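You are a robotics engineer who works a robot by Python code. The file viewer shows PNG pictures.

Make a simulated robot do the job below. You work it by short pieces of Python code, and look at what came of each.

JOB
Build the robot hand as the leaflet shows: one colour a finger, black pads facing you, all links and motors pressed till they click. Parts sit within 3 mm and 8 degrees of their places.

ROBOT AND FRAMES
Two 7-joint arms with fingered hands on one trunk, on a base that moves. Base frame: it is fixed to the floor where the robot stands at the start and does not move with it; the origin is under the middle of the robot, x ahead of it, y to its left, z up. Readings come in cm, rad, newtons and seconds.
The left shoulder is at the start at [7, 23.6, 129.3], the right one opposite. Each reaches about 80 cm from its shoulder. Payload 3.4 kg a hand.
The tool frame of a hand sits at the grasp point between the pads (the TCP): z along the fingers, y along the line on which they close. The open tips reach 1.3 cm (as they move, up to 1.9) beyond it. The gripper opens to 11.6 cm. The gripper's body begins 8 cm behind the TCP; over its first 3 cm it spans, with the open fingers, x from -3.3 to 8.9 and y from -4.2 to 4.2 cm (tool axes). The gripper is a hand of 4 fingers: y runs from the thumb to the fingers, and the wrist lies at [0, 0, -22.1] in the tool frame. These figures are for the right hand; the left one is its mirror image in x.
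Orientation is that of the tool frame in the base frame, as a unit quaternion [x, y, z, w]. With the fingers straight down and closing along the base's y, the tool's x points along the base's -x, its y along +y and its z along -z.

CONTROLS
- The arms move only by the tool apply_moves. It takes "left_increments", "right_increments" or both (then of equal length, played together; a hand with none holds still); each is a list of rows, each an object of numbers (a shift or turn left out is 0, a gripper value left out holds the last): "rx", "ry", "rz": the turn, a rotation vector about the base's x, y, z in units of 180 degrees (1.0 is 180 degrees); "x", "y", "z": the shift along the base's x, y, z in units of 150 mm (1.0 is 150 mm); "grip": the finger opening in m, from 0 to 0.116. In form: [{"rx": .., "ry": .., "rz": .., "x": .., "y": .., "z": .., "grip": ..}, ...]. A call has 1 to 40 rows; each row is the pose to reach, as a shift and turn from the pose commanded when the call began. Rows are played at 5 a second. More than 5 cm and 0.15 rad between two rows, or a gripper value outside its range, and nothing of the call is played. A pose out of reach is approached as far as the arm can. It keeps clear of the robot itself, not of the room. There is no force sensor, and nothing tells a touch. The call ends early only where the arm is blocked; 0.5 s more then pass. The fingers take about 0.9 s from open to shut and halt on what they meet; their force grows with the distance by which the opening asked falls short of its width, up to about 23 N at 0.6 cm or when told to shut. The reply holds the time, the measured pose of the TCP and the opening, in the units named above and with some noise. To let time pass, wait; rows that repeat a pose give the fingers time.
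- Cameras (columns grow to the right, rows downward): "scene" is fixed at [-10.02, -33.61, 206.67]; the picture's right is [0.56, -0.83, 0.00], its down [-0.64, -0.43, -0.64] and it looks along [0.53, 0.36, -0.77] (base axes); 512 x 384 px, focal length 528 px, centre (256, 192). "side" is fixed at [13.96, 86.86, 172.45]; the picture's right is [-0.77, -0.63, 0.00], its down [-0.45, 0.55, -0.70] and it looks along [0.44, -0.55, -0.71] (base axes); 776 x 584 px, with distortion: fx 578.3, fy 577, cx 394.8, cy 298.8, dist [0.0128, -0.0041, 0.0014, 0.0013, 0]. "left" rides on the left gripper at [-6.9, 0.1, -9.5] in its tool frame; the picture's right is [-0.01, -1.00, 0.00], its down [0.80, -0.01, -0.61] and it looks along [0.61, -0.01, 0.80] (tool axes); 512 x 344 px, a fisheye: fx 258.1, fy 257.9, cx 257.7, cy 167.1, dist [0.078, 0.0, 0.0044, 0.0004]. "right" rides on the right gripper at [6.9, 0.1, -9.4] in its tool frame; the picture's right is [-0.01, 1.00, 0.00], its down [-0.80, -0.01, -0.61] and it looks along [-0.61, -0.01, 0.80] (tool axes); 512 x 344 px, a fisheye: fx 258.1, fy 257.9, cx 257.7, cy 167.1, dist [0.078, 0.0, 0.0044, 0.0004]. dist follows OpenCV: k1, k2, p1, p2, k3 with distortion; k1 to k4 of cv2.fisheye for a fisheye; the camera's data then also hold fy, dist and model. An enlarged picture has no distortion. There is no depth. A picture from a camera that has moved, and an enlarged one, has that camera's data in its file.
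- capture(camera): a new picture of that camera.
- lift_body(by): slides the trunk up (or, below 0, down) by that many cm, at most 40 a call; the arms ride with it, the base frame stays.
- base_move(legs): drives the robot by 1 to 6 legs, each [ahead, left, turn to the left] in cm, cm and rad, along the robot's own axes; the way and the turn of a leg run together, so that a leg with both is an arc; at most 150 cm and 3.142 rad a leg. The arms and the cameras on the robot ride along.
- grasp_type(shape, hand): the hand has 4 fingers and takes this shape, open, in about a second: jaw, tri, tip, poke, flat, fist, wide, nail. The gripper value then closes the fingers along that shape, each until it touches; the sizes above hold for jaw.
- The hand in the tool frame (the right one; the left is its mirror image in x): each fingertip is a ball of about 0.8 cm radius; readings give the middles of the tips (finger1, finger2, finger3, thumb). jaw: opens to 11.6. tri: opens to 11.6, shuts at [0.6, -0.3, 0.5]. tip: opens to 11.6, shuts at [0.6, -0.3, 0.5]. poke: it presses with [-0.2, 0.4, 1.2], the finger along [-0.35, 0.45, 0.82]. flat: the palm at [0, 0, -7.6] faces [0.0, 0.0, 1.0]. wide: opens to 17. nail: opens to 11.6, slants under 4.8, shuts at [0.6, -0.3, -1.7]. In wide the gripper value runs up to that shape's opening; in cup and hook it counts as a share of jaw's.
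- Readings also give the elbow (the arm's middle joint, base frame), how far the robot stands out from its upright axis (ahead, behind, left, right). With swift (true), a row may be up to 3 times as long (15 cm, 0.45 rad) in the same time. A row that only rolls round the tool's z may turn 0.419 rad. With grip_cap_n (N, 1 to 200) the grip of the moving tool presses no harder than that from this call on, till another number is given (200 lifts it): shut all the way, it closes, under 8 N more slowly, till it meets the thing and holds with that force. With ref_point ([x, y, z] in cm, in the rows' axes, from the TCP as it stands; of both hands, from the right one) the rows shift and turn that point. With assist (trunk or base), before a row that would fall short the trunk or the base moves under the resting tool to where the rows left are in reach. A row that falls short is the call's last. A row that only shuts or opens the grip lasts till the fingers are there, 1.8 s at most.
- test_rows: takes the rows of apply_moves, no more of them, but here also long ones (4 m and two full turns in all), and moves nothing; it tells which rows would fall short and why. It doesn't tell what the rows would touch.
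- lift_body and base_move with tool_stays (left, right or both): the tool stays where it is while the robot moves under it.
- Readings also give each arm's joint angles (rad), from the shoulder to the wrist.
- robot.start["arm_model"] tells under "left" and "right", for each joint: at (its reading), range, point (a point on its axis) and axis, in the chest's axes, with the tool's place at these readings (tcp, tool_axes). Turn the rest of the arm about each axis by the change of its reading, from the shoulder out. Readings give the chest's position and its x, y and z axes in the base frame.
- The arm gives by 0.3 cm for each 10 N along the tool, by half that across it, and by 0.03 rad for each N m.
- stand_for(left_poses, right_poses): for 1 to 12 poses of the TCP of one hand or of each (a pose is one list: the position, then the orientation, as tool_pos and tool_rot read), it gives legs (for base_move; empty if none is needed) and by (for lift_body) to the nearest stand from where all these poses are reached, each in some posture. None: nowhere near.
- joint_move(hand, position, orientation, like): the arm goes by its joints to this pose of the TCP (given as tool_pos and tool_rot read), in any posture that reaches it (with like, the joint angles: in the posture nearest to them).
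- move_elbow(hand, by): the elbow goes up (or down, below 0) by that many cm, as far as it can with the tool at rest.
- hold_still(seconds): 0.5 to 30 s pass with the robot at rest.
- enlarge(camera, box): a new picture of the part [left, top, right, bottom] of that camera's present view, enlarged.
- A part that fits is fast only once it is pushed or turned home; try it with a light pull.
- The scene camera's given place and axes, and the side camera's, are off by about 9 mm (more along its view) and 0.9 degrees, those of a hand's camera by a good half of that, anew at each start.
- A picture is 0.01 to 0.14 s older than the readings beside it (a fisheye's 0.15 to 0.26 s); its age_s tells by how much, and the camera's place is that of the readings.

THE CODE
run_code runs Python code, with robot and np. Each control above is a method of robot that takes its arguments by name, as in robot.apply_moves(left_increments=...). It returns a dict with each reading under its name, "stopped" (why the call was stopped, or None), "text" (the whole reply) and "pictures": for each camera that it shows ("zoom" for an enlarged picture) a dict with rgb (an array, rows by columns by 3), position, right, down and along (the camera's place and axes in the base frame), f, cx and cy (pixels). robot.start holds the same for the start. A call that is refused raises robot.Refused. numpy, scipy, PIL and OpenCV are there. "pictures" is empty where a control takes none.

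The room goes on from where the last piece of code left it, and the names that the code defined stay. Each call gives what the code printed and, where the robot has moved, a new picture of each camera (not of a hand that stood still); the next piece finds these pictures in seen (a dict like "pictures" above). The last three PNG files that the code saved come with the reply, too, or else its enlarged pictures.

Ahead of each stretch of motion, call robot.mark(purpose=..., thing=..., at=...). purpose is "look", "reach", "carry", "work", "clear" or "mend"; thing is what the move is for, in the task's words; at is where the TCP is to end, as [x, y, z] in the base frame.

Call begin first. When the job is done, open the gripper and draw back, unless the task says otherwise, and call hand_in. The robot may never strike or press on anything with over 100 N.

Request:
begin()

```text
The code runs in /workdir/runs/start0.
time_s: 0.0
left_tool_pos: [37.28, 39.48, 112.59]
left_tool_rot: [0.001, 1.0, 0.0, -0.001]
left_width: 11.58
left_shape: jaw
left_fingertips: [[-1.87, 6.61, 0.58], [1.92, 6.64, 0.5], [1.89, -6.61, 0.45], [-1.9, -6.59, 0.56]]
left_joint angles: [-0.11, 1.517, 0.319, 2.075, -1.518, 1.78, -1.073]
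left_elbow: [9.56, 51.18, 128.44]
right_tool_pos: [34.83, 2.09, 112.21]
right_tool_rot: [0.0, 1.0, -0.001, -0.001]
right_width: 11.58
right_shape: jaw
right_fingertips: [[1.88, 6.52, 0.5], [-1.86, 6.57, 0.46], [-1.84, -6.62, 0.49], [1.88, -6.62, 0.56]]
right_joint angles: [1.353, 0.218, -1.227, 1.922, 1.463, -1.918, 0.077]
right_elbow: [33.76, -26.79, 124.07]
trunk travel left (down, up): [-80.0, 14.0]
robot x, y, heading: [-0.01, 0.03, -0.003]
stands out: [46.9, 26.3, 57.6, 32.9]
chest position: [0.19, 0.19, 129.24]
chest axes: [[1.0, 0.0, -0.0022], [0.0, 1.0, -0.0015], [0.0022, 0.0015, 1.0]]
at 0 s; pictures: scene, right, left, side
```

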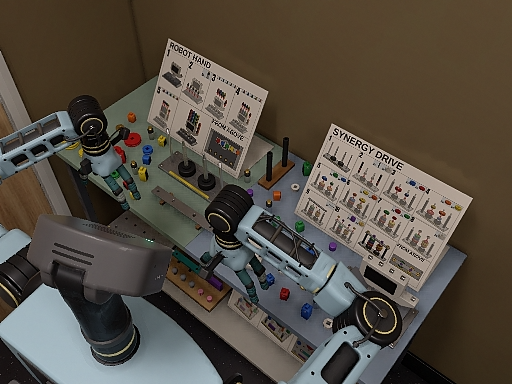

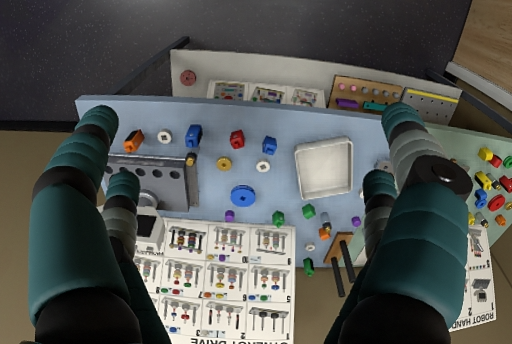

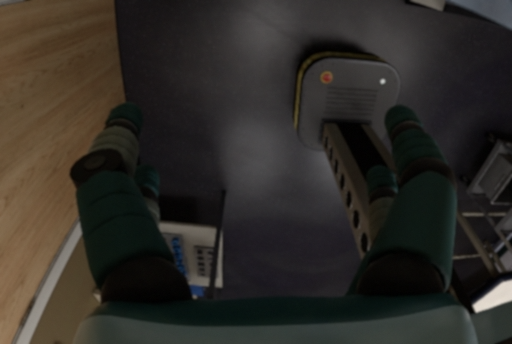

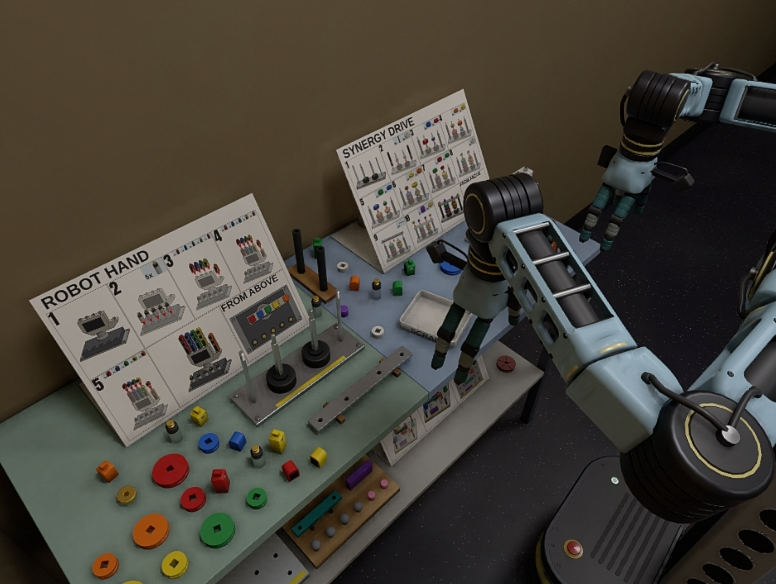

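```python
from PIL import Image
import json
def sv(r, name, key='zoom'):
    p=r['pictures'][key]
    Image.fromarray(p['rgb']).save(name)
    return p
r=robot.enlarge(camera='side', box=[20,180,320,450])
p=sv(r,'a.png')
print(r['text'])
print({k:v for k,v in p.items() if k!='rgb'}, p['rgb'].shape)
r=robot.enlarge(camera='scene', box=[140,30,280,185])
p=sv(r,'b.png')
print(robot.start.keys())
print(robot.start['arm_model'])
```

```text
2.16 times; it has an f, cx and cy of its own
{'position': array([ 13.96,  86.86, 172.45]), 'right': array([-0.7749, -0.632 ,  0.    ]), 'down': array([-0.4491,  0.5507, -0.7036]), 'along': array([ 0.4447, -0.5452, -0.7106]), 'f': 1248.4, 'cx': 864.2, 'cy': 257.1, 'age_s': 0.033} (584, 776, 3)
dict_keys(['stopped', 'text', 'time_s', 'left_tool_pos', 'left_tool_rot', 'left_width', 'left_shape', 'left_fingertips', 'left_joint angles', 'left_elbow', 'right_tool_pos', 'right_tool_rot', 'right_width', 'right_shape', 'right_fingertips', 'right_joint angles', 'right_elbow', 'trunk travel left (down, up)', 'robot x, y, heading', 'stands out', 'chest position', 'chest axes', 'pictures', 'arm_model'])
{'left': {'at': [-0.10978, 1.51634, 0.32027, 2.0745, -1.51774, 1.78024, -1.0732], 'range': [[-1.15192, 2.96706], [-0.40143, 2.56563], [-2.56563, 2.56563], [0.03491, 2.51327], [-2.86234, 2.86234], [-2.00713, 2.00713], [-3.00197, 3.00197]], 'point': [[6.71, 16.72, 0.05], [6.71, 23.41, 0.06], [6.66, 31.61, -0.37], [9.35, 50.77, -0.78], [19.03, 48.77, 1.42], [36.76, 39.12, 5.75], [36.78, 39.14, 0.25]], 'axis': [[0.0, -1.0, -0.0015], [0.9942, 0.0002, -0.1074], [0.0059, -0.9986, 0.0527], [0.2111, -0.0502, -0.9762], [-0.8589, 0.4673, -0.2098], [0.4772, 0.8788, 0.0037], [-0.0034, -0.0024, 1.0]], 'slides': [False, False, False, False, False, False, False], 'tcp':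 [36.83, 39.17, -16.39], 'tool_axes': [[-1.0, -0.0001, -0.0034], [-0.0001, 1.0, 0.0024], [0.0034, 0.0024, -1.0]]}, 'right': {'at': [1.35298, 0.21886, -1.22697, 1.92143, 1.46259, -1.91742, 0.07592], 'range': [[-1.15192, 2.96706], [-0.40143, 2.56563], [-2.56563, 2.56563], [0.03491, 2.51327], [-2.86234, 2.86234], [-2.00713, 2.00713], [-3.00197, 3.00197]], 'point': [[6.71, -17.11, 0.0], [6.71, -23.8, -0.01], [14.54, -25.58, -1.73], [33.57, -27.1, -4.91], [35.7, -17.68, -1.87], [34.21, 1.66, 5.17], [34.23, 1.68, -0.33]], 'axis': [[0.0, -1.0, -0.0015], [-0.2139, 0.0015, -0.9769], [0.9536, -0.2168, -0.2091], [0.1299, -0.3304, 0.9349], [-0.0724, 0.9372, 0.3413], [0.9971, 0.0757, 0.0037], [0.0036, 0.002, -1.0]], 'slides': [False, False, False, False, False, False, False], 'tcp': [34.29, 1.71, -16.97], 'tool_axes': [[-1.0, 0.0002, -0.0036], [0.0002, 1.0, 0.002], [0.0036, 0.002, -1.0]]}}
at 0 s; pictures: a.png, b.png
```

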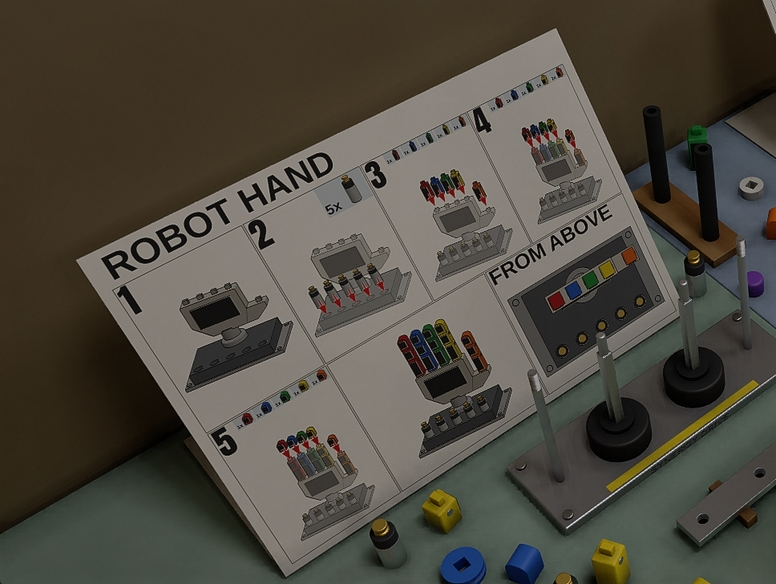

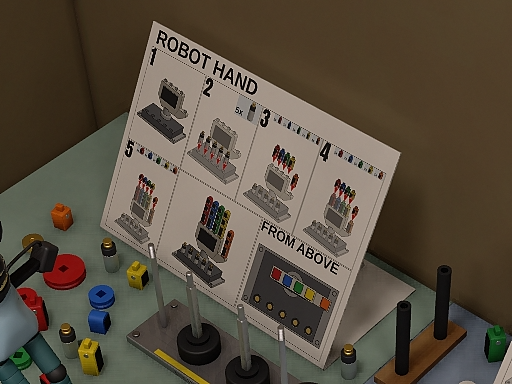

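```python
def en(cam, box, name):
    r=robot.enlarge(camera=cam, box=box)
    p=r['pictures']['zoom']
    Image.fromarray(p['rgb']).save(name)
    return p
en('side',[90,240,220,337],'a.png')
en('side',[150,205,280,302],'b.png')
en('side',[170,275,310,380],'c.png')
```

```text
at 0 s; pictures: a.png, b.png, c.png
```

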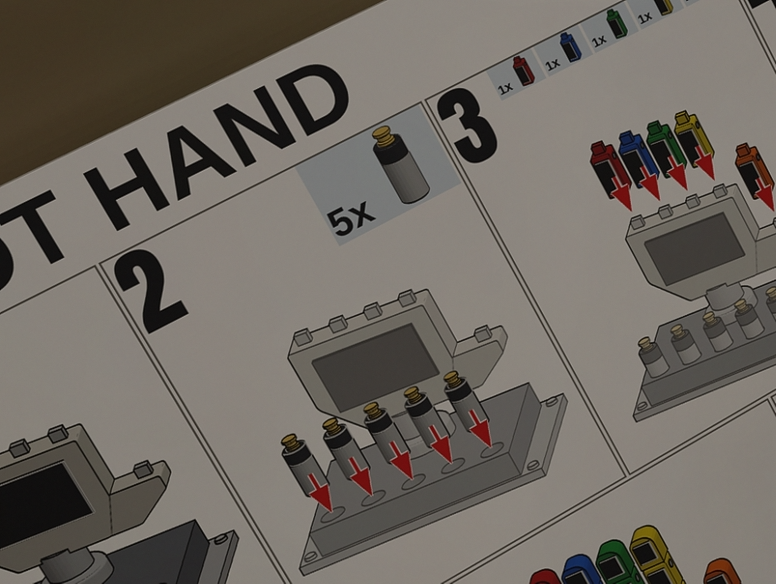

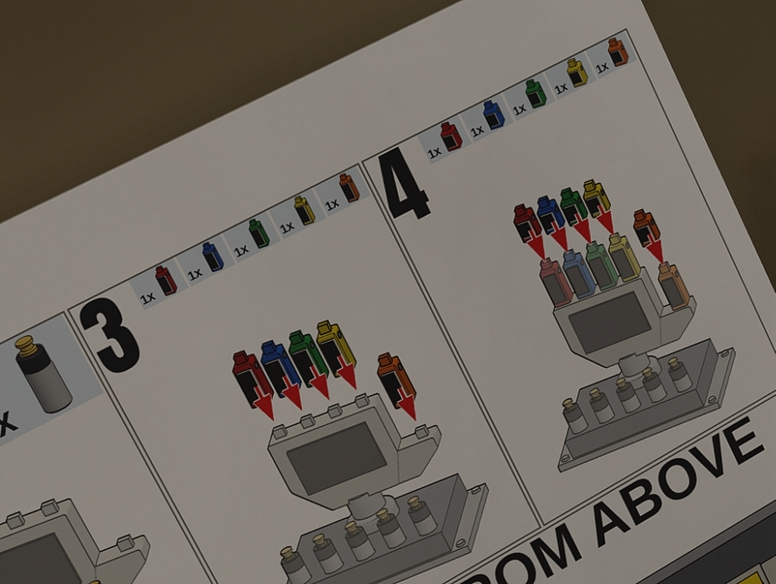

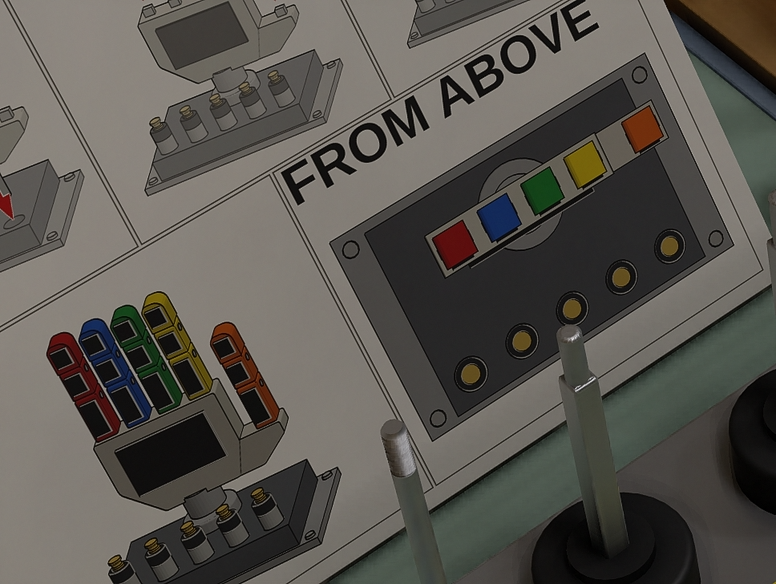

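```python
en('side',[80,345,210,442],'a.png')
en('side',[70,390,340,584],'b.png')
en('side',[280,200,560,410],'c.png')
```

```text
at 0 s; pictures: a.png, b.png, c.png
```

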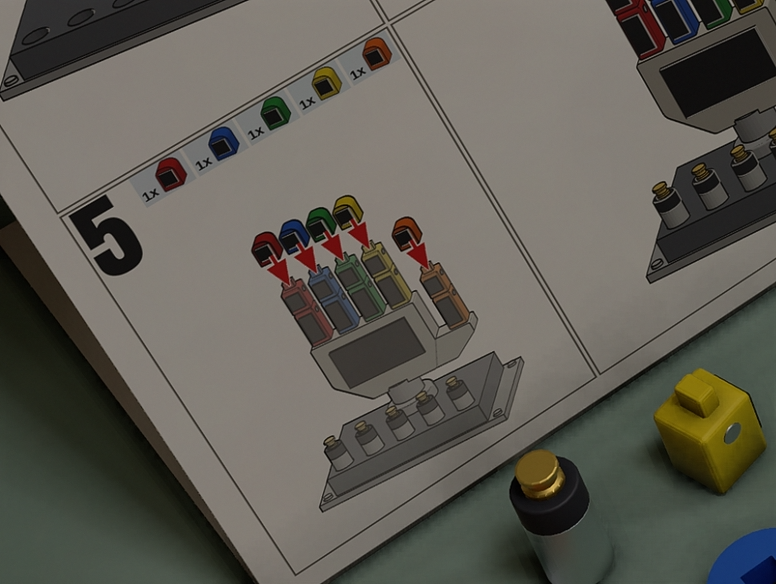

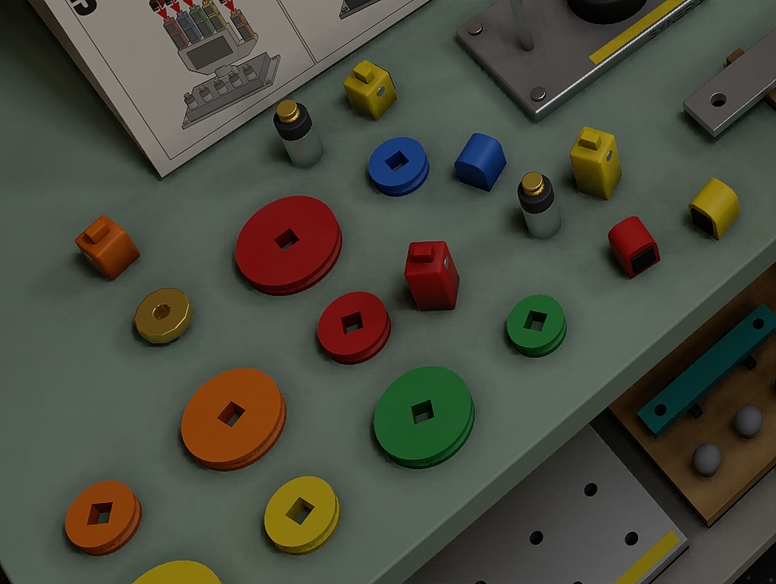

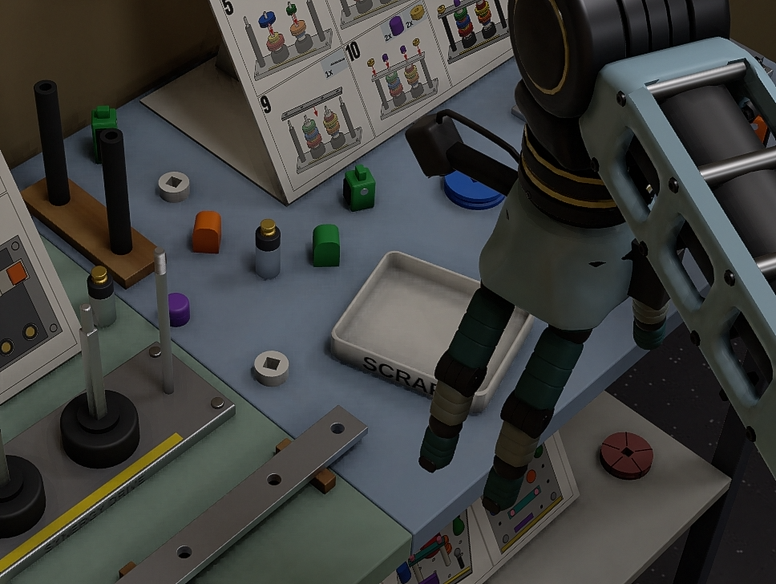

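```python
en('right',[90,100,300,250],'a.png')
en('right',[250,110,440,290],'b.png')
en('scene',[240,200,440,370],'c.png')
```

```text
at 0 s; pictures: a.png, b.png, c.png
```

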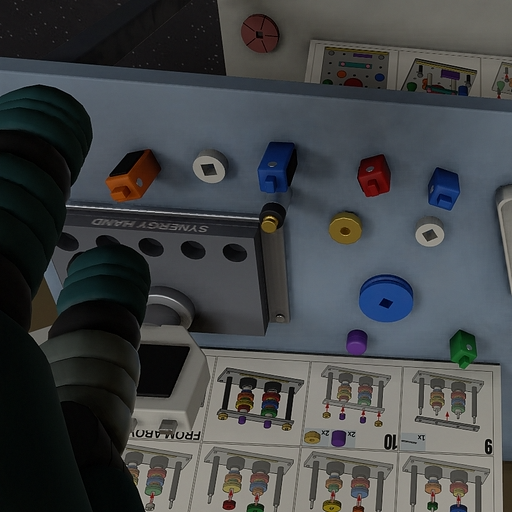

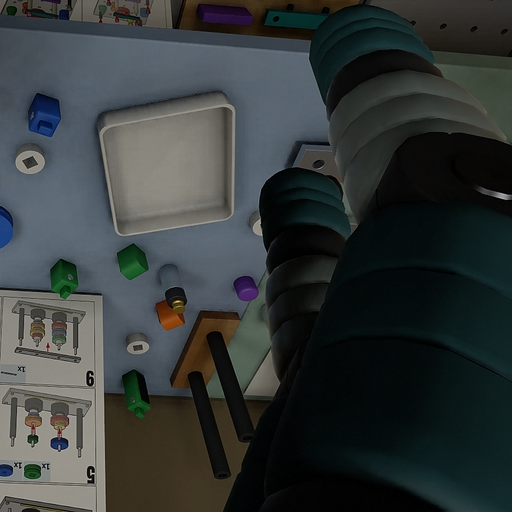

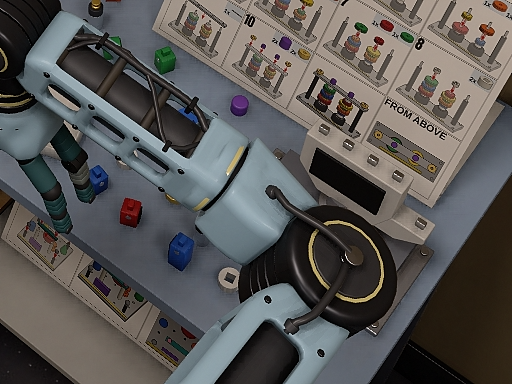

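```python
import cv2, pickle, os, time
from scipy.spatial.transform import Rotation as Rot
from scipy.optimize import least_squares
np.set_printoptions(precision=3, suppress=True, linewidth=150)
S=robot.start
for k,p in S['pictures'].items():
    print(k,{a:b for a,b in p.items() if a!='rgb'})
PIC={}
def en(cam, box, name, gain=1.0):
    r=robot.enlarge(camera=cam, box=box)
    p=dict(r['pictures']['zoom']); p['cam']=cam
    for k in ['left_tool_pos','left_tool_rot','right_tool_pos','right_tool_rot','robot x, y, heading']:
        if k in r: p[k]=r[k]
    PIC[name]=p
    im=p['rgb']
    if gain!=1: im=(255*np.clip((im/255.)**(1/gain),0,1)).astype(np.uint8)
    Image.fromarray(im).save(name+'.png')
    return p
p=en('right',[100,110,220,230],'r0',1.4)
print({a:b for a,b in p.items() if a!='rgb'})
p=en('scene',[345,245,430,325],'sc_palm',1.4)
print({a:b for a,b in p.items() if a!='rgb'})
p=en('right',[200,115,300,235],'r1',1.4)
```

```text
scene {'position': array([-10.02, -33.61, 206.67]), 'right': array([ 0.561, -0.828,  0.   ]), 'down': array([-0.638, -0.432, -0.638]), 'along': array([ 0.528,  0.358, -0.77 ]), 'f': 527.5, 'cx': 256.0, 'cy': 192.0, 'age_s': 0.053}
right {'position': array([ 27.82,   2.24, 121.42]), 'right': array([ 0.009,  1.   , -0.   ]), 'down': array([ 0.796, -0.007,  0.605]), 'along': array([ 0.605, -0.006, -0.796]), 'f': 258.1, 'cx': 257.7, 'cy': 167.1, 'fy': 257.9, 'dist': array([0.078, 0.   , 0.004, 0.   ]), 'model': 'fisheye', 'age_s': 0.165}
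left {'position': array([ 44.32,  39.6 , 122.04]), 'right': array([ 0.009, -1.   , -0.   ]), 'down': array([-0.795, -0.008,  0.607]), 'along': array([-0.607, -0.006, -0.795]), 'f': 258.1, 'cx': 257.7, 'cy': 167.1, 'fy': 257.9, 'dist': array([0.078, 0.   , 0.004, 0.   ]), 'model': 'fisheye', 'age_s': 0.228}
side {'position': array([ 13.96,  86.86, 172.45]), 'right': array([-0.775, -0.632,  0.   ]), 'down': array([-0.449,  0.551, -0.704]), 'along': array([ 0.445, -0.545, -0.711]), 'f': 578.3, 'cx': 394.8, 'cy': 298.8, 'fy': 577.0, 'dist': array([ 0.013, -0.004,  0.001,  0.001,  0.   ]), 'model': 'radial', 'age_s': 0.033}
{'position': array([ 27.82,   2.24, 121.42]), 'right': array([ 0.009,  1.   , -0.   ]), 'down': array([ 0.796, -0.007,  0.605]), 'along': array([ 0.605, -0.006, -0.796]), 'f': 946.7, 'cx': 650.7, 'cy': 243.3, 'age_s': 0.165, 'cam': 'right'}
{'position': array([-10.02, -33.61, 206.67]), 'right': array([ 0.561, -0.828,  0.   ]), 'down': array([-0.638, -0.432, -0.638]), 'along': array([ 0.528,  0.358, -0.77 ]), 'f': 2532.1, 'cx': -375.2, 'cy': -254.4, 'age_s': 0.053, 'cam': 'scene'}
at 0 s; pictures: r0.png, sc_palm.png, r1.png
```

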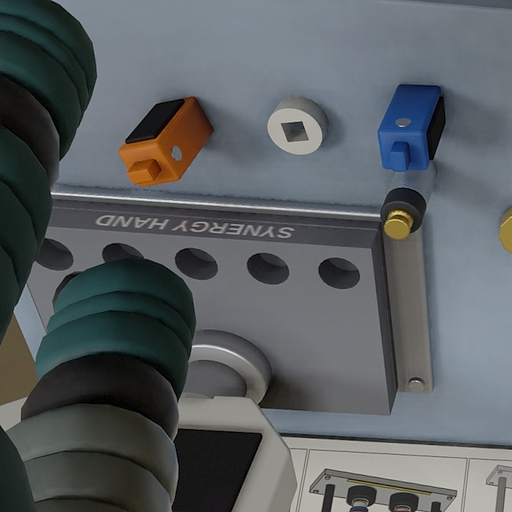

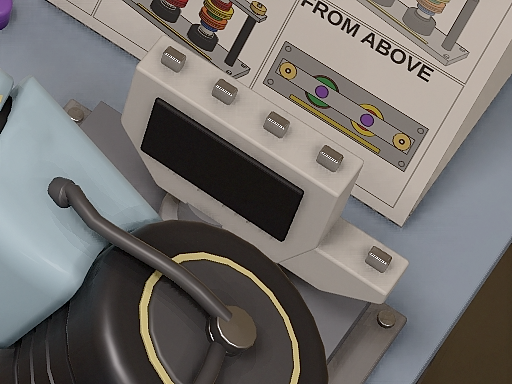

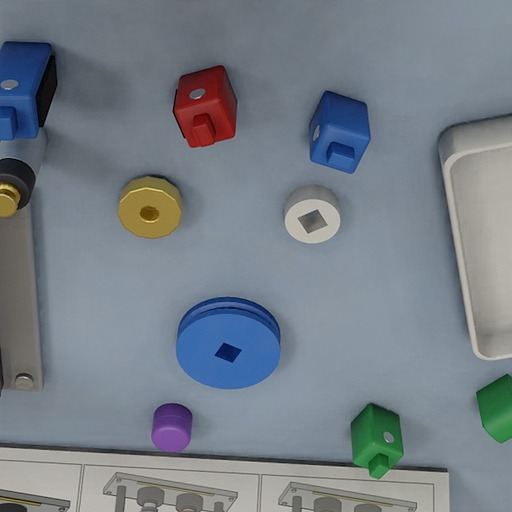

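```python
def camR(p): return np.array([p['right'],p['down'],p['along']],float)  # rows
def pix2cam(p,uv):
    uv=np.array(uv,float).reshape(-1,1,2)
    K=np.array([[p['f'],0,p['cx']],[0,p.get('fy',p['f']),p['cy']],[0,0,1]])
    if p.get('model')=='fisheye':
        n=cv2.fisheye.undistortPoints(uv,K,np.array(p['dist'],float))
    elif p.get('model')=='radial':
        n=cv2.undistortPoints(uv,K,np.array(p['dist'],float))
    else:
        n=cv2.undistortPoints(uv,K,None)
    n=n.reshape(-1,2)
    return np.c_[n,np.ones(len(n))]
def cam2pix(p,X):
    X=np.array(X,float).reshape(-1,3)
    K=np.array([[p['f'],0,p['cx']],[0,p.get('fy',p['f']),p['cy']],[0,0,1]])
    if p.get('model')=='fisheye':
        u,_=cv2.fisheye.projectPoints(X.reshape(-1,1,3),np.zeros(3),np.zeros(3),K,np.array(p['dist'],float))
        return u.reshape(-1,2)
    elif p.get('model')=='radial':
        u,_=cv2.projectPoints(X,np.zeros(3),np.zeros(3),K,np.array(p['dist'],float))
        return u.reshape(-1,2)
    return np.c_[X[:,0]/X[:,2]*p['f']+p['cx'],X[:,1]/X[:,2]*p['f']+p['cy']]
CORR={c:np.zeros(6) for c in ['scene','side','left','right']}  # rotvec, translation in camera axes
def pose(p,corr=None):
    c=(corr or CORR)[p['cam']]
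    R=camR(p); u,_,vt=np.linalg.svd(R); R=u@vt
    return Rot.from_rotvec(c[:3]).as_matrix()@R, np.array(p['position'],float)+R.T@c[3:]
def proj(p,X,corr=None):
    R,t=pose(p,corr); return cam2pix(p,(np.array(X,float).reshape(-1,3)-t)@R.T)
def ray(p,uv,corr=None):
    R,t=pose(p,corr); d=pix2cam(p,uv)@R
    return t,d/np.linalg.norm(d,axis=1)[:,None]
def onz(p,uv,z):
    t,d=ray(p,uv); return (t+d*((z-t[2])/d[:,2])[:,None]).squeeze()
def tri(obs):
    A=np.zeros((3,3));b=np.zeros(3);L=[]
    for p,uv in obs:
        if isinstance(p,str): p=PIC[p]
        t,d=ray(p,uv);d=d[0];M=np.eye(3)-np.outer(d,d);A+=M;b+=M@t;L.append((M,t))
    X=np.linalg.solve(A,b)
    return X,[round(float(np.linalg.norm(M@(X-t))),2) for M,t in L]
for k,p in S['pictures'].items():
    q=dict(p);q['cam']=k;PIC[k+'0']=q
print('motor blue',tri([('side0',(376.3,281.5)),('right0',(326,228)),('scene0',(271,199))]))
print('motor green1',tri([('side0',(170,424.5)),('scene0',(163,129))]))
print('motor green2',tri([('side0',(255.5,450.5)),('scene0',(149.5,126))]))
print('green mid',tri([('side0',(409.5,263)),('right0',(278,224)),('scene0',(301,223))]))
print('purple',tri([('right0',(230,217)),('scene0',(332.5,245))]))
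en('side',[300,225,429,322],'s1',1.4)
en('scene',[240,150,325,240],'c1',1.4)
en('right',[285,170,375,280],'r2',1.4)
```

```text
motor blue (array([74.874, 17.925, 83.977]), [0.88, 0.52, 0.52])
motor green1 (array([82.508, 67.681, 80.366]), [0.45, 0.45])
motor green2 (array([67.271, 62.613, 89.91 ]), [5.21, 5.21])
green mid (array([74.075,  6.722, 82.315]), [0.91, 0.23, 1.0])
purple (array([71.357, -4.536, 82.425]), [0.18, 0.18])
at 0 s; pictures: s1.png, c1.png, r2.png
```

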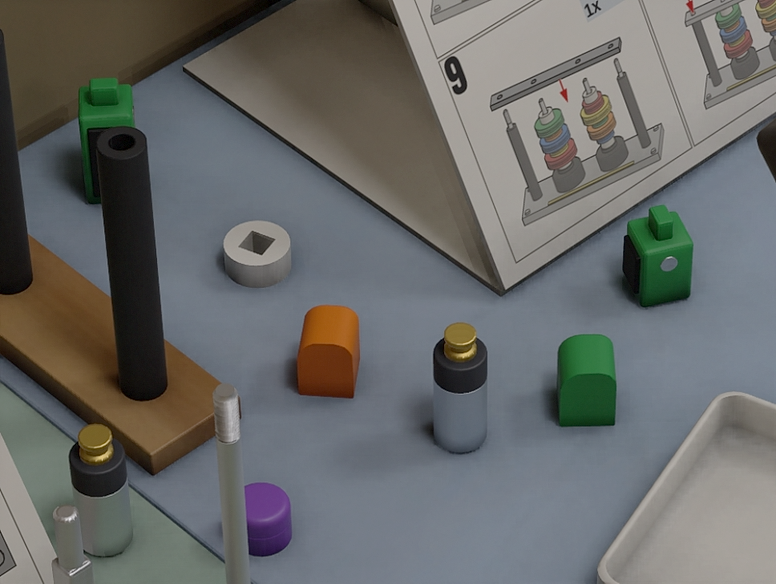

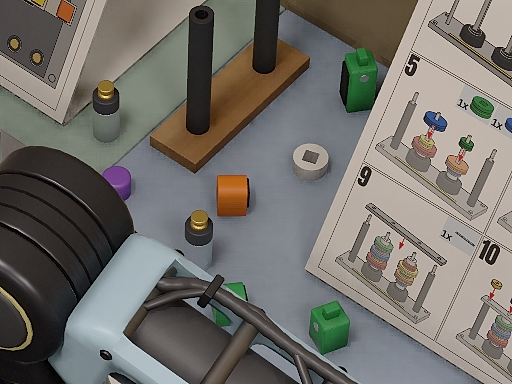

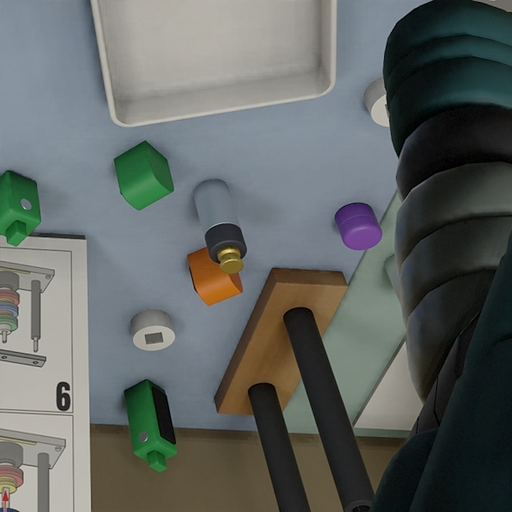

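```python
en('side',[150,395,279,492],'s2',1.4)
en('side',[215,415,344,512],'s3',1.4)
en('scene',[105,105,190,190],'c2',1.4)
```

```text
at 0 s; pictures: s2.png, s3.png, c2.png
```

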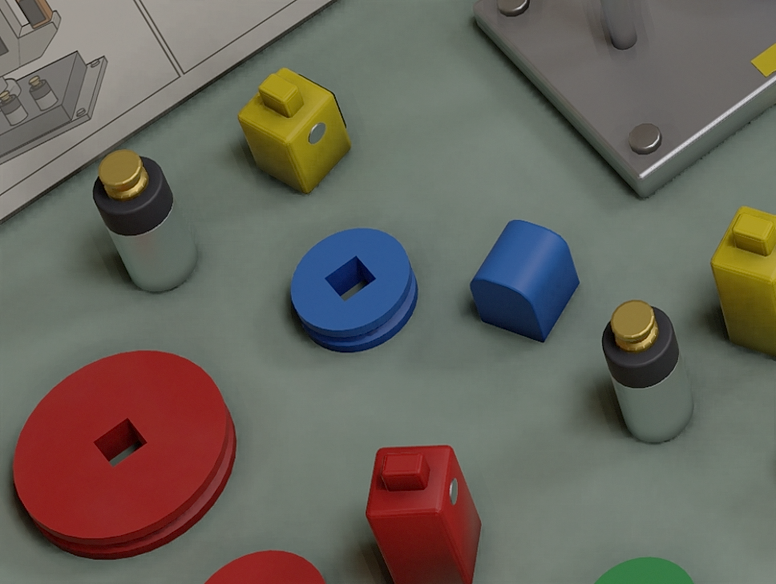

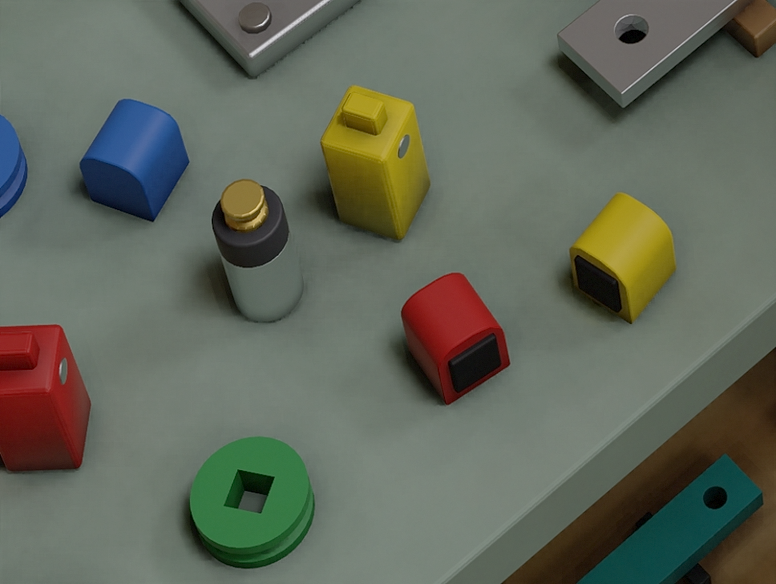

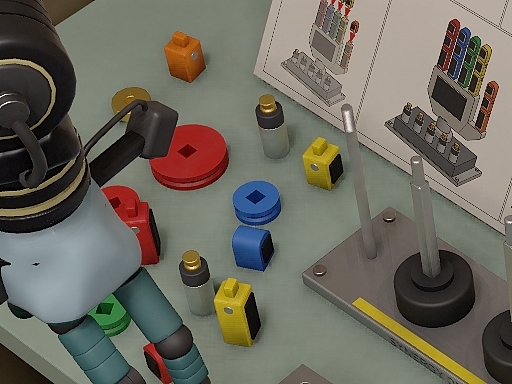

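```python
OBS={
'mC':[('s1',(460,333)),('c1',(199,217)),('r2',(231,266))],
'mD':[('s1',(95,436)),('c1',(105,87))],
'wsp':[('s1',(257,243)),('c1',(311,157)),('r2',(154,338))],
'post':[('s1',(123,143)),('c1',(201,14))],
'Gmid':[('s1',(661,215)),('c1',(331,309)),('r2',(16,238)),('r1',(378,472))],
'Gprox':[('s1',(104,85)),('c1',(363,53)),('r2',(158,465))],
'mA':[('s2',(121,167)),('c2',(266,101))],
'mB':[('s2',(633,318)),('c2',(191,257)),('s3',(242,198))],
'Ymid':[('s2',(277,88)),('c2',(320,144))],
'bdisc':[('s2',(350,277)),('c2',(256,196))],
'rdisc':[('s2',(120,441)),('c2',(187,151))],
'bolt1':[('s2',(644,136)),('c2',(320,269))],
'Yprox':[('s2',(753,226)),('c2',(233,286))],
'boltP':[('r0',(416,385)),('sc_palm',(74,110))],
}
for k,v in OBS.items(): print(k,*tri(v))
def bundle(OBS,extra=None,verbose=True):
    cams=['scene','side','left','right']; names=list(OBS)
    X0=np.concatenate([np.concatenate([CORR[c] for c in cams])]+[tri(OBS[n])[0] for n in names])
    sig={'scene':np.r_[[0.01]*3,.5,.5,.8],'side':np.r_[[0.01]*3,.5,.5,.8],'left':np.r_[[0.006]*3,.3,.3,.4],'right':np.r_[[0.006]*3,.3,.3,.4]}
    def f(x):
        corr={c:x[6*i:6*i+6] for i,c in enumerate(cams)}
        P={n:x[24+3*i:27+3*i] for i,n in enumerate(names)}
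        r=[corr[c]/sig[c] for c in cams]
        for n in names:
            for pn,uv in OBS[n]:
                r.append((proj(PIC[pn],P[n],corr)[0]-uv)/1.5)
        if extra: r.append(np.array(extra(P,corr)))
        return np.concatenate(r)
    s=least_squares(f,X0,loss='soft_l1')
    for i,c in enumerate(cams): CORR[c]=s.x[6*i:6*i+6]
    P={n:s.x[24+3*i:27+3*i] for i,n in enumerate(names)}
    if verbose:
        print(CORR)
        for n in names: print(n,P[n],[np.round(proj(PIC[pn],P[n])[0]-uv,1).tolist() for pn,uv in OBS[n]])
    return P
P=bundle(OBS,lambda P,c:[(P['mA'][2]-P[k][2])/.05 for k in ['mB','mC','mD']]+[(P['Gmid'][2]-P['Ymid'][2])/.05,(P['Gprox'][2]-P['Yprox'][2])/.05])
```

```text
mC [74.3   18.101 84.777] [1.05, 1.14, 0.13]
mD [80.573 30.511 84.937] [1.19, 1.19]
wsp [86.478 16.128 80.777] [1.15, 1.22, 0.13]
post [84.025 24.684 92.893] [1.05, 1.05]
Gmid [73.774  6.781 83.237] [0.98, 1.24, 0.17, 0.23]
Gprox [93.921 16.528 85.097] [1.15, 1.17, 0.09]
mA [78.196 68.526 85.104] [1.29, 1.29]
mB [63.662 62.365 84.996] [0.76, 1.51, 0.76]
Ymid [78.168 63.551 83.41 ] [1.29, 1.29]
bdisc [72.942 65.667 81.018] [1.22, 1.22]
rdisc [73.66  73.146 81.031] [1.29, 1.29]
bolt1 [69.963 56.916 81.019] [1.19, 1.19]
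Yprox [62.994 58.167 84.694] [1.13, 1.13]
boltP [ 67.567 -11.989  82.271] [0.26, 0.26]
{'scene': array([-0.003, -0.002,  0.001,  0.087, -0.116, -0.286]), 'side': array([ 0.004, -0.013,  0.015,  0.166, -0.168,  0.104]), 'left': array([ 0.,  0.,  0.,  0.,  0., -0.]), 'right': array([-0.   ,  0.   , -0.002,  0.102, -0.063,  0.111])}
mC [73.287 17.71  85.597] [[0.5, -0.1], [0.4, -0.7], [0.6, 0.1]]
mD [79.596 30.013 85.611] [[0.2, 0.3], [0.3, -0.8]]
wsp [85.373 15.771 81.514] [[0.0, 0.0], [-0.2, -0.4], [-0.3, -0.1]]
post [83.133 24.246 93.388] [[-0.3, -0.3], [-0.4, 0.9]]
Gmid [72.731  6.588 84.095] [[0.1, -0.1], [0.6, -1.8], [-0.1, -0.1], [0.2, -1.5]]
Gprox [92.886 16.167 85.614] [[-0.4, 0.5], [-0.3, 0.9], [-0.9, 0.6]]
mA [77.184 67.792 85.611] [[-0.0, 0.4], [1.0, 0.1]]
mB [62.307 61.64  85.614] [[-0.5, 0.4], [0.1, 0.3], [0.4, -0.4]]
Ymid [77.062 62.857 84.089] [[0.2, -0.0], [-0.2, -0.7]]
bdisc [71.793 64.913 81.762] [[-0.2, -0.2], [-0.4, 0.7]]
rdisc [72.501 72.333 81.776] [[0.0, 0.0], [0.0, -0.0]]
bolt1 [68.864 56.22  81.821] [[-0.1, -0.1], [-0.2, 0.4]]
Yprox [61.945 57.487 85.603] [[0.1, -0.2], [-0.6, -0.5]]
boltP [ 68.547 -12.038  81.517] [[0.4, 0.8], [0.0, 0.9]]
at 0 s; pictures: none, as the robot has not moved
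```

```python
def topmap(p,z,xr=(35,105),yr=(-45,95),s=8):
    xs=np.arange(xr[1],xr[0],-1/s); ys=np.arange(yr[1],yr[0],-1/s)
    Y,X=np.meshgrid(ys,xs)
    Pw=np.c_[X.ravel(),Y.ravel(),np.full(X.size,z)]
    uv=proj(p,Pw).reshape(X.shape+(2,)).astype(np.float32)
    im=cv2.remap(p['rgb'],uv[...,0],uv[...,1],cv2.INTER_CUBIC)
    im=(255*(im/255.)**(1/1.4)).astype(np.uint8)
    for x in range(int(np.ceil(xr[0]/10)*10),xr[1],10):
        v=int((xr[1]-x)*s); cv2.line(im,(0,v),(im.shape[1],v),(255,255,255),1); cv2.putText(im,str(x),(2,v-2),0,.4,(255,255,0))
    for y in range(int(np.ceil(yr[0]/10)*10),yr[1],10):
        u=int((yr[1]-y)*s); cv2.line(im,(u,0),(u,im.shape[0]),(255,255,255),1); cv2.putText(im,str(y),(u+2,12),0,.4,(255,255,0))
    return im
for k in ['side0','scene0','right0']:
    Image.fromarray(topmap(PIC[k],80.5)).save('m_'+k+'.png')
```

```text
at 0 s; pictures: m_side0.png, m_scene0.png, m_right0.png
```

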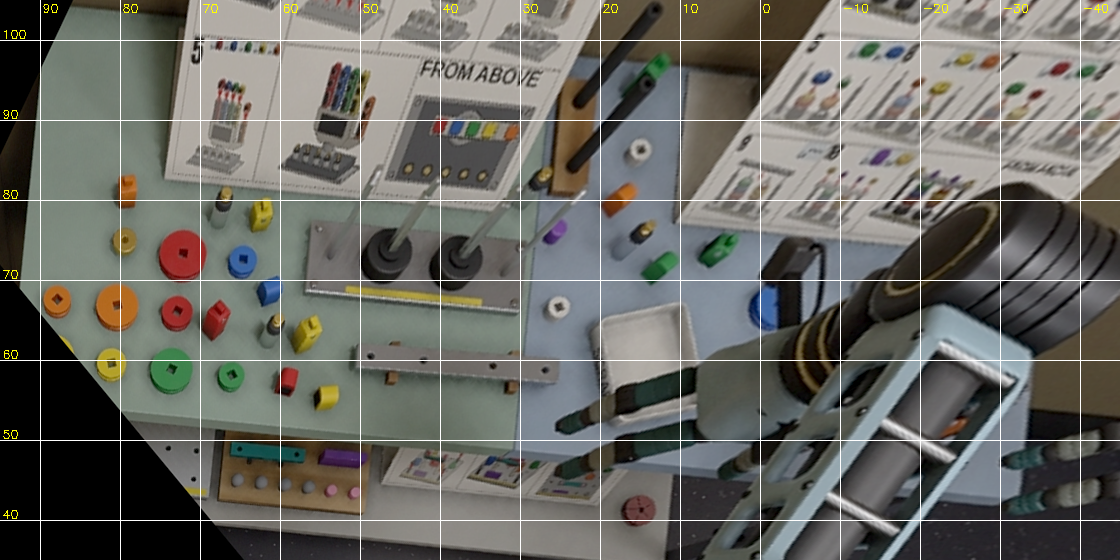

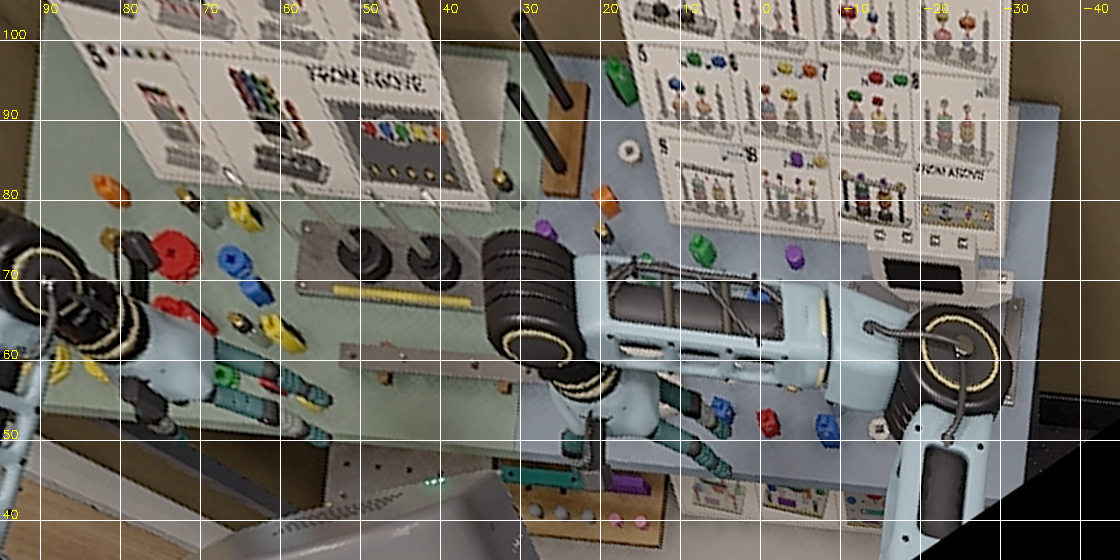

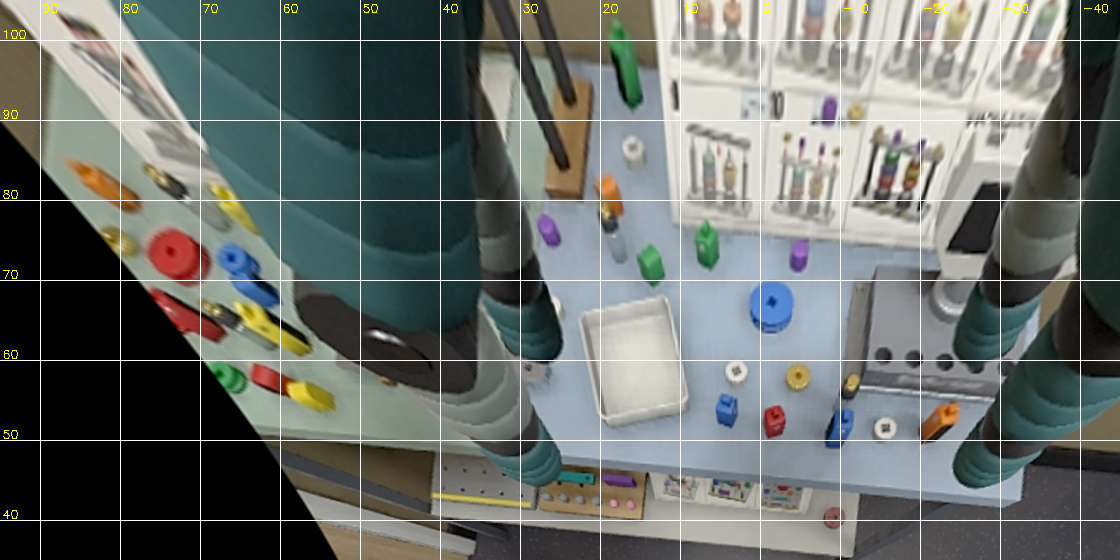

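```python
print('shelf disc',tri([('side0',(505.5,362)),('right0',(187.5,77))]))
for n,uv in [('tab1',(172,57)),('tab2',(224,89)),('tab3',(277,123)),('tab4',(330,156)),('tab5',(378,257))]:
    print(n,[onz(PIC['sc_palm'],uv,z) for z in (90,93,96)])
for uv in [(339,272),(268,267),(196,263),(123,258),(52,254)]:
    print([onz(PIC['r0'],uv,z) for z in (83,84)])
print('bolt', onz(PIC['sc_palm'],(386,317),81.5))
en('right',[120,170,200,260],'r3',1.4)
en('side',[480,150,609,260],'s4',1.4)
en('left',[280,35,420,175],'l1',1.6)
```

```text
shelf disc (array([ 55.564, -23.22 ,  31.413]), [0.47, 0.47])
tab1 [array([ 69.285, -16.335,  90.   ]), array([ 67.25 , -16.781,  93.   ]), array([ 65.215, -17.227,  96.   ])]
tab2 [array([ 69.015, -19.573,  90.   ]), array([ 66.987, -19.936,  93.   ]), array([ 64.959, -20.3  ,  96.   ])]
tab3 [array([ 68.666, -22.848,  90.   ]), array([ 66.647, -23.127,  93.   ]), array([ 64.628, -23.407,  96.   ])]
tab4 [array([ 68.381, -26.034,  90.   ]), array([ 66.369, -26.231,  93.   ]), array([ 64.358, -26.429,  96.   ])]
tab5 [array([ 64.232, -30.546,  90.   ]), array([ 62.327, -30.628,  93.   ]), array([ 60.422, -30.709,  96.   ])]
[array([ 58.614, -14.18 ,  83.   ]), array([ 57.81 , -13.748,  84.   ])]
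[array([ 58.241, -17.784,  83.   ]), array([ 57.447, -17.259,  84.   ])]
[array([ 57.935, -21.43 ,  83.   ]), array([ 57.149, -20.81 ,  84.   ])]
[array([ 57.566, -25.081,  83.   ]), array([ 56.79 , -24.365,  84.   ])]
[array([ 57.266, -28.626,  83.   ]), array([ 56.497, -27.817,  84.   ])]
bolt [ 66.479 -32.139  81.5  ]
at 0 s; pictures: r3.png, s4.png, l1.png
```

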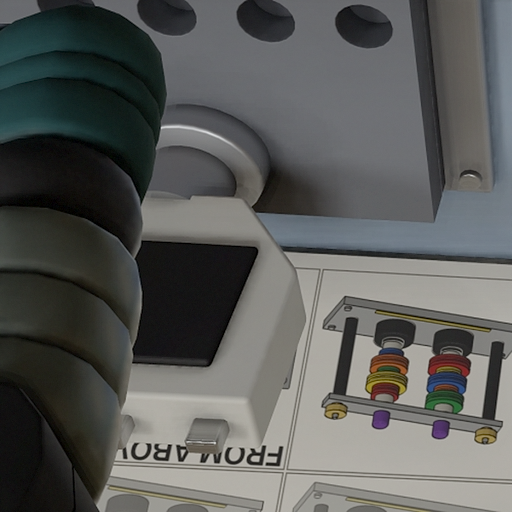

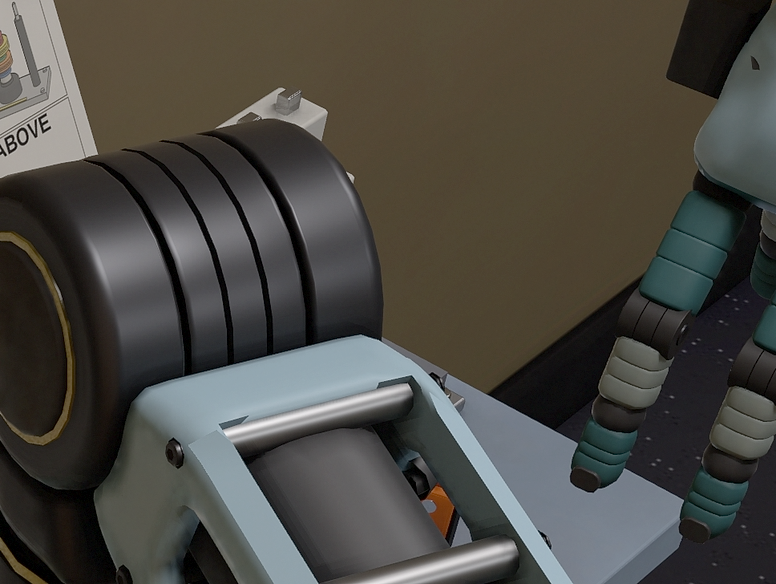

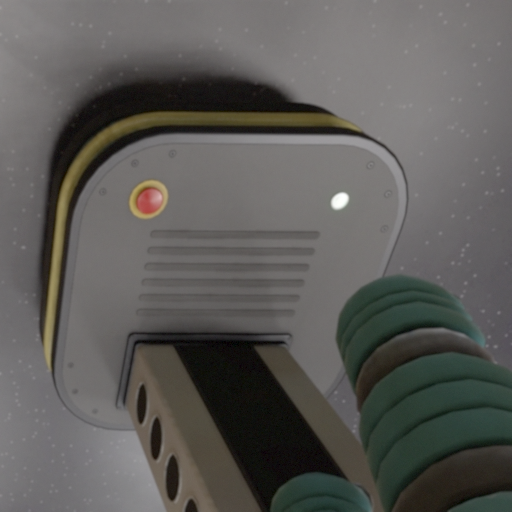

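```python
print('estop',tri([('side0',(573.5,547)),('l1',(149,199))]))
print('led',tri([('side0',(614,480.5)),('l1',(340,201))]))
print('tab1',tri([('sc_palm',(172,57)),('r3',(204,440))]))
print('tab4',tri([('sc_palm',(330,156)),('s4',(290,95))]))
zb=tri([('side0',(614,480.5)),('l1',(340,201))])[0][2]
print('base front',onz(PIC['l1'],(250,135),zb),onz(PIC['l1'],(250,112),zb-8), onz(PIC['l1'],(62,300),zb), onz(PIC['l1'],(200,343),zb))
print('shelf corner',onz(PIC['side0'],(544,374),30), onz(PIC['side0'],(400,505),30), onz(PIC['right0'],(171,50),30), onz(PIC['right0'],(400,77),30))
print('table',onz(PIC['right0'],(76,100),80.5), onz(PIC['right0'],(300,113),80.5),onz(PIC['side0'],(428,393),80.5),onz(PIC['side0'],(200,575),80.5))
print('leg',onz(PIC['side0'],(525,420),0))
# leaflets
print('synergy TL',tri([('side0',(336.5,150)),('scene0',(332,123.5))]))
print('synergy TR',tri([('side0',(463,89.5)),('scene0',(473,197))]))
print('synergy BL',tri([('s1',(503,292)),('c1',(305,270))]))
print('hand TL',tri([('side0',(29,300)),('scene0',(168,38))]))
print('hand TR',tri([('side0',(252,194)),('scene0',(269,91))]))
print('hand BL',onz(PIC['side0'],(126,447),80.5),'BR',onz(PIC['c1'],(66,121),80.5))
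print('post2',tri([('side0',(297,232)),('scene0',(286,139))]))
print('poles',tri([('s1',(226,391)),('scene0',(221.5,164))]),tri([('side0',(241,353)),('c2',(346,108))]),tri([('side0',(276,335)),('c2',(415,160))]))
print('back edge',onz(PIC['s1'],(60,130),80.5),onz(PIC['r2'],(230,428),80.5))
```

```text
estop (array([13.933, 11.839, 24.738]), [0.6, 0.6])
led (array([ 13.543, -13.08 ,  22.945]), [0.43, 0.43])
tab1 (array([ 65.009, -17.242,  96.41 ]), [0.07, 0.07])
tab4 (array([ 64.133, -26.453,  96.388]), [0.03, 0.03])
base front [21.542  0.941 22.945] [22.481 -1.453 14.945] [-0.086 21.418 22.945] [-6.497  0.818 22.945]
shelf corner [ 44.935 -28.093  30.   ] [52.62  32.882 30.   ] [ 45.079 -28.298  30.   ] [54.255 56.822 30.   ]
table [ 42.532 -32.072  80.5  ] [47.08   9.509 80.5  ] [48.813 31.099 80.5  ] [55.194 79.662 80.5  ]
leg [ 46.695 -30.199   0.   ]
synergy TL (array([ 91.58 ,   9.414, 106.703]), [0.03, 0.03])
synergy TR (array([ 87.656, -32.029, 106.688]), [0.2, 0.2])
synergy BL (array([76.868, 10.979, 80.628]), [0.04, 0.04])
hand TL (array([ 96.877,  73.091, 107.075]), [0.06, 0.06])
hand TR (array([ 93.276,  31.492, 106.589]), [0.22, 0.22])
hand BL [82.65  74.555 80.5  ] BR [78.839 33.131 80.5  ]
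post2 (array([91.028, 23.437, 93.317]), [0.11, 0.11])
poles (array([70.302, 32.38 , 95.448]), [0.12, 0.12]) (array([72.122, 54.243, 95.973]), [0.08, 0.08]) (array([71.026, 47.492, 95.594]), [0.18, 0.18])
back edge [96.883 15.178 80.5  ] [97.323 22.609 80.5  ]
at 0 s; pictures: none, as the robot has not moved
```

```python
print('door floor',[onz(PIC['left0'],uv,0) for uv in [(116,5),(120,60),(124,100)]])
print('door frame floor scene',[onz(PIC['scene0'],uv,0) for uv in [(95,218),(80,222)]])
print('back wall floor',[onz(PIC['scene0'],uv,0) for uv in [(415,355),(455,380)]],[onz(PIC['side0'],uv,0) for uv in [(550,205),(700,120)]])
print('green table left',[onz(PIC['side0'],uv,80.5) for uv in [(0,425),(0,465),(66,583)]],[onz(PIC['scene0'],uv,80.5) for uv in [(158,76),(105,108),(52,150)]])
en('side',[470,330,660,584],'s5',1.6)
en('left',[60,0,260,200],'l2',1.6)
en('scene',[0,40,160,240],'c3',1.4)
```

```text
door floor [array([ 43.957, 104.508,   0.   ]), array([ 17.384, 107.704,   0.   ]), array([ -4.361, 110.701,   0.   ])]
door frame floor scene [array([ 74.913, 118.685,   0.   ]), array([ 69.057, 122.965,   0.   ])]
back wall floor [array([ 97.958, -39.106,   0.   ]), array([ 97.265, -56.248,   0.   ])] [array([ 101.329, -148.173,    0.   ]), array([  74.256, -286.059,    0.   ])]
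green table left [array([103.834,  86.403,  80.5  ]), array([95.976, 90.106, 80.5  ]), array([69.508, 92.921, 80.5  ])] [array([104.097,  88.516,  80.5  ]), array([79.412, 92.167, 80.5  ]), array([54.196, 91.787, 80.5  ])]
at 0 s; pictures: s5.png, l2.png, c3.png
```

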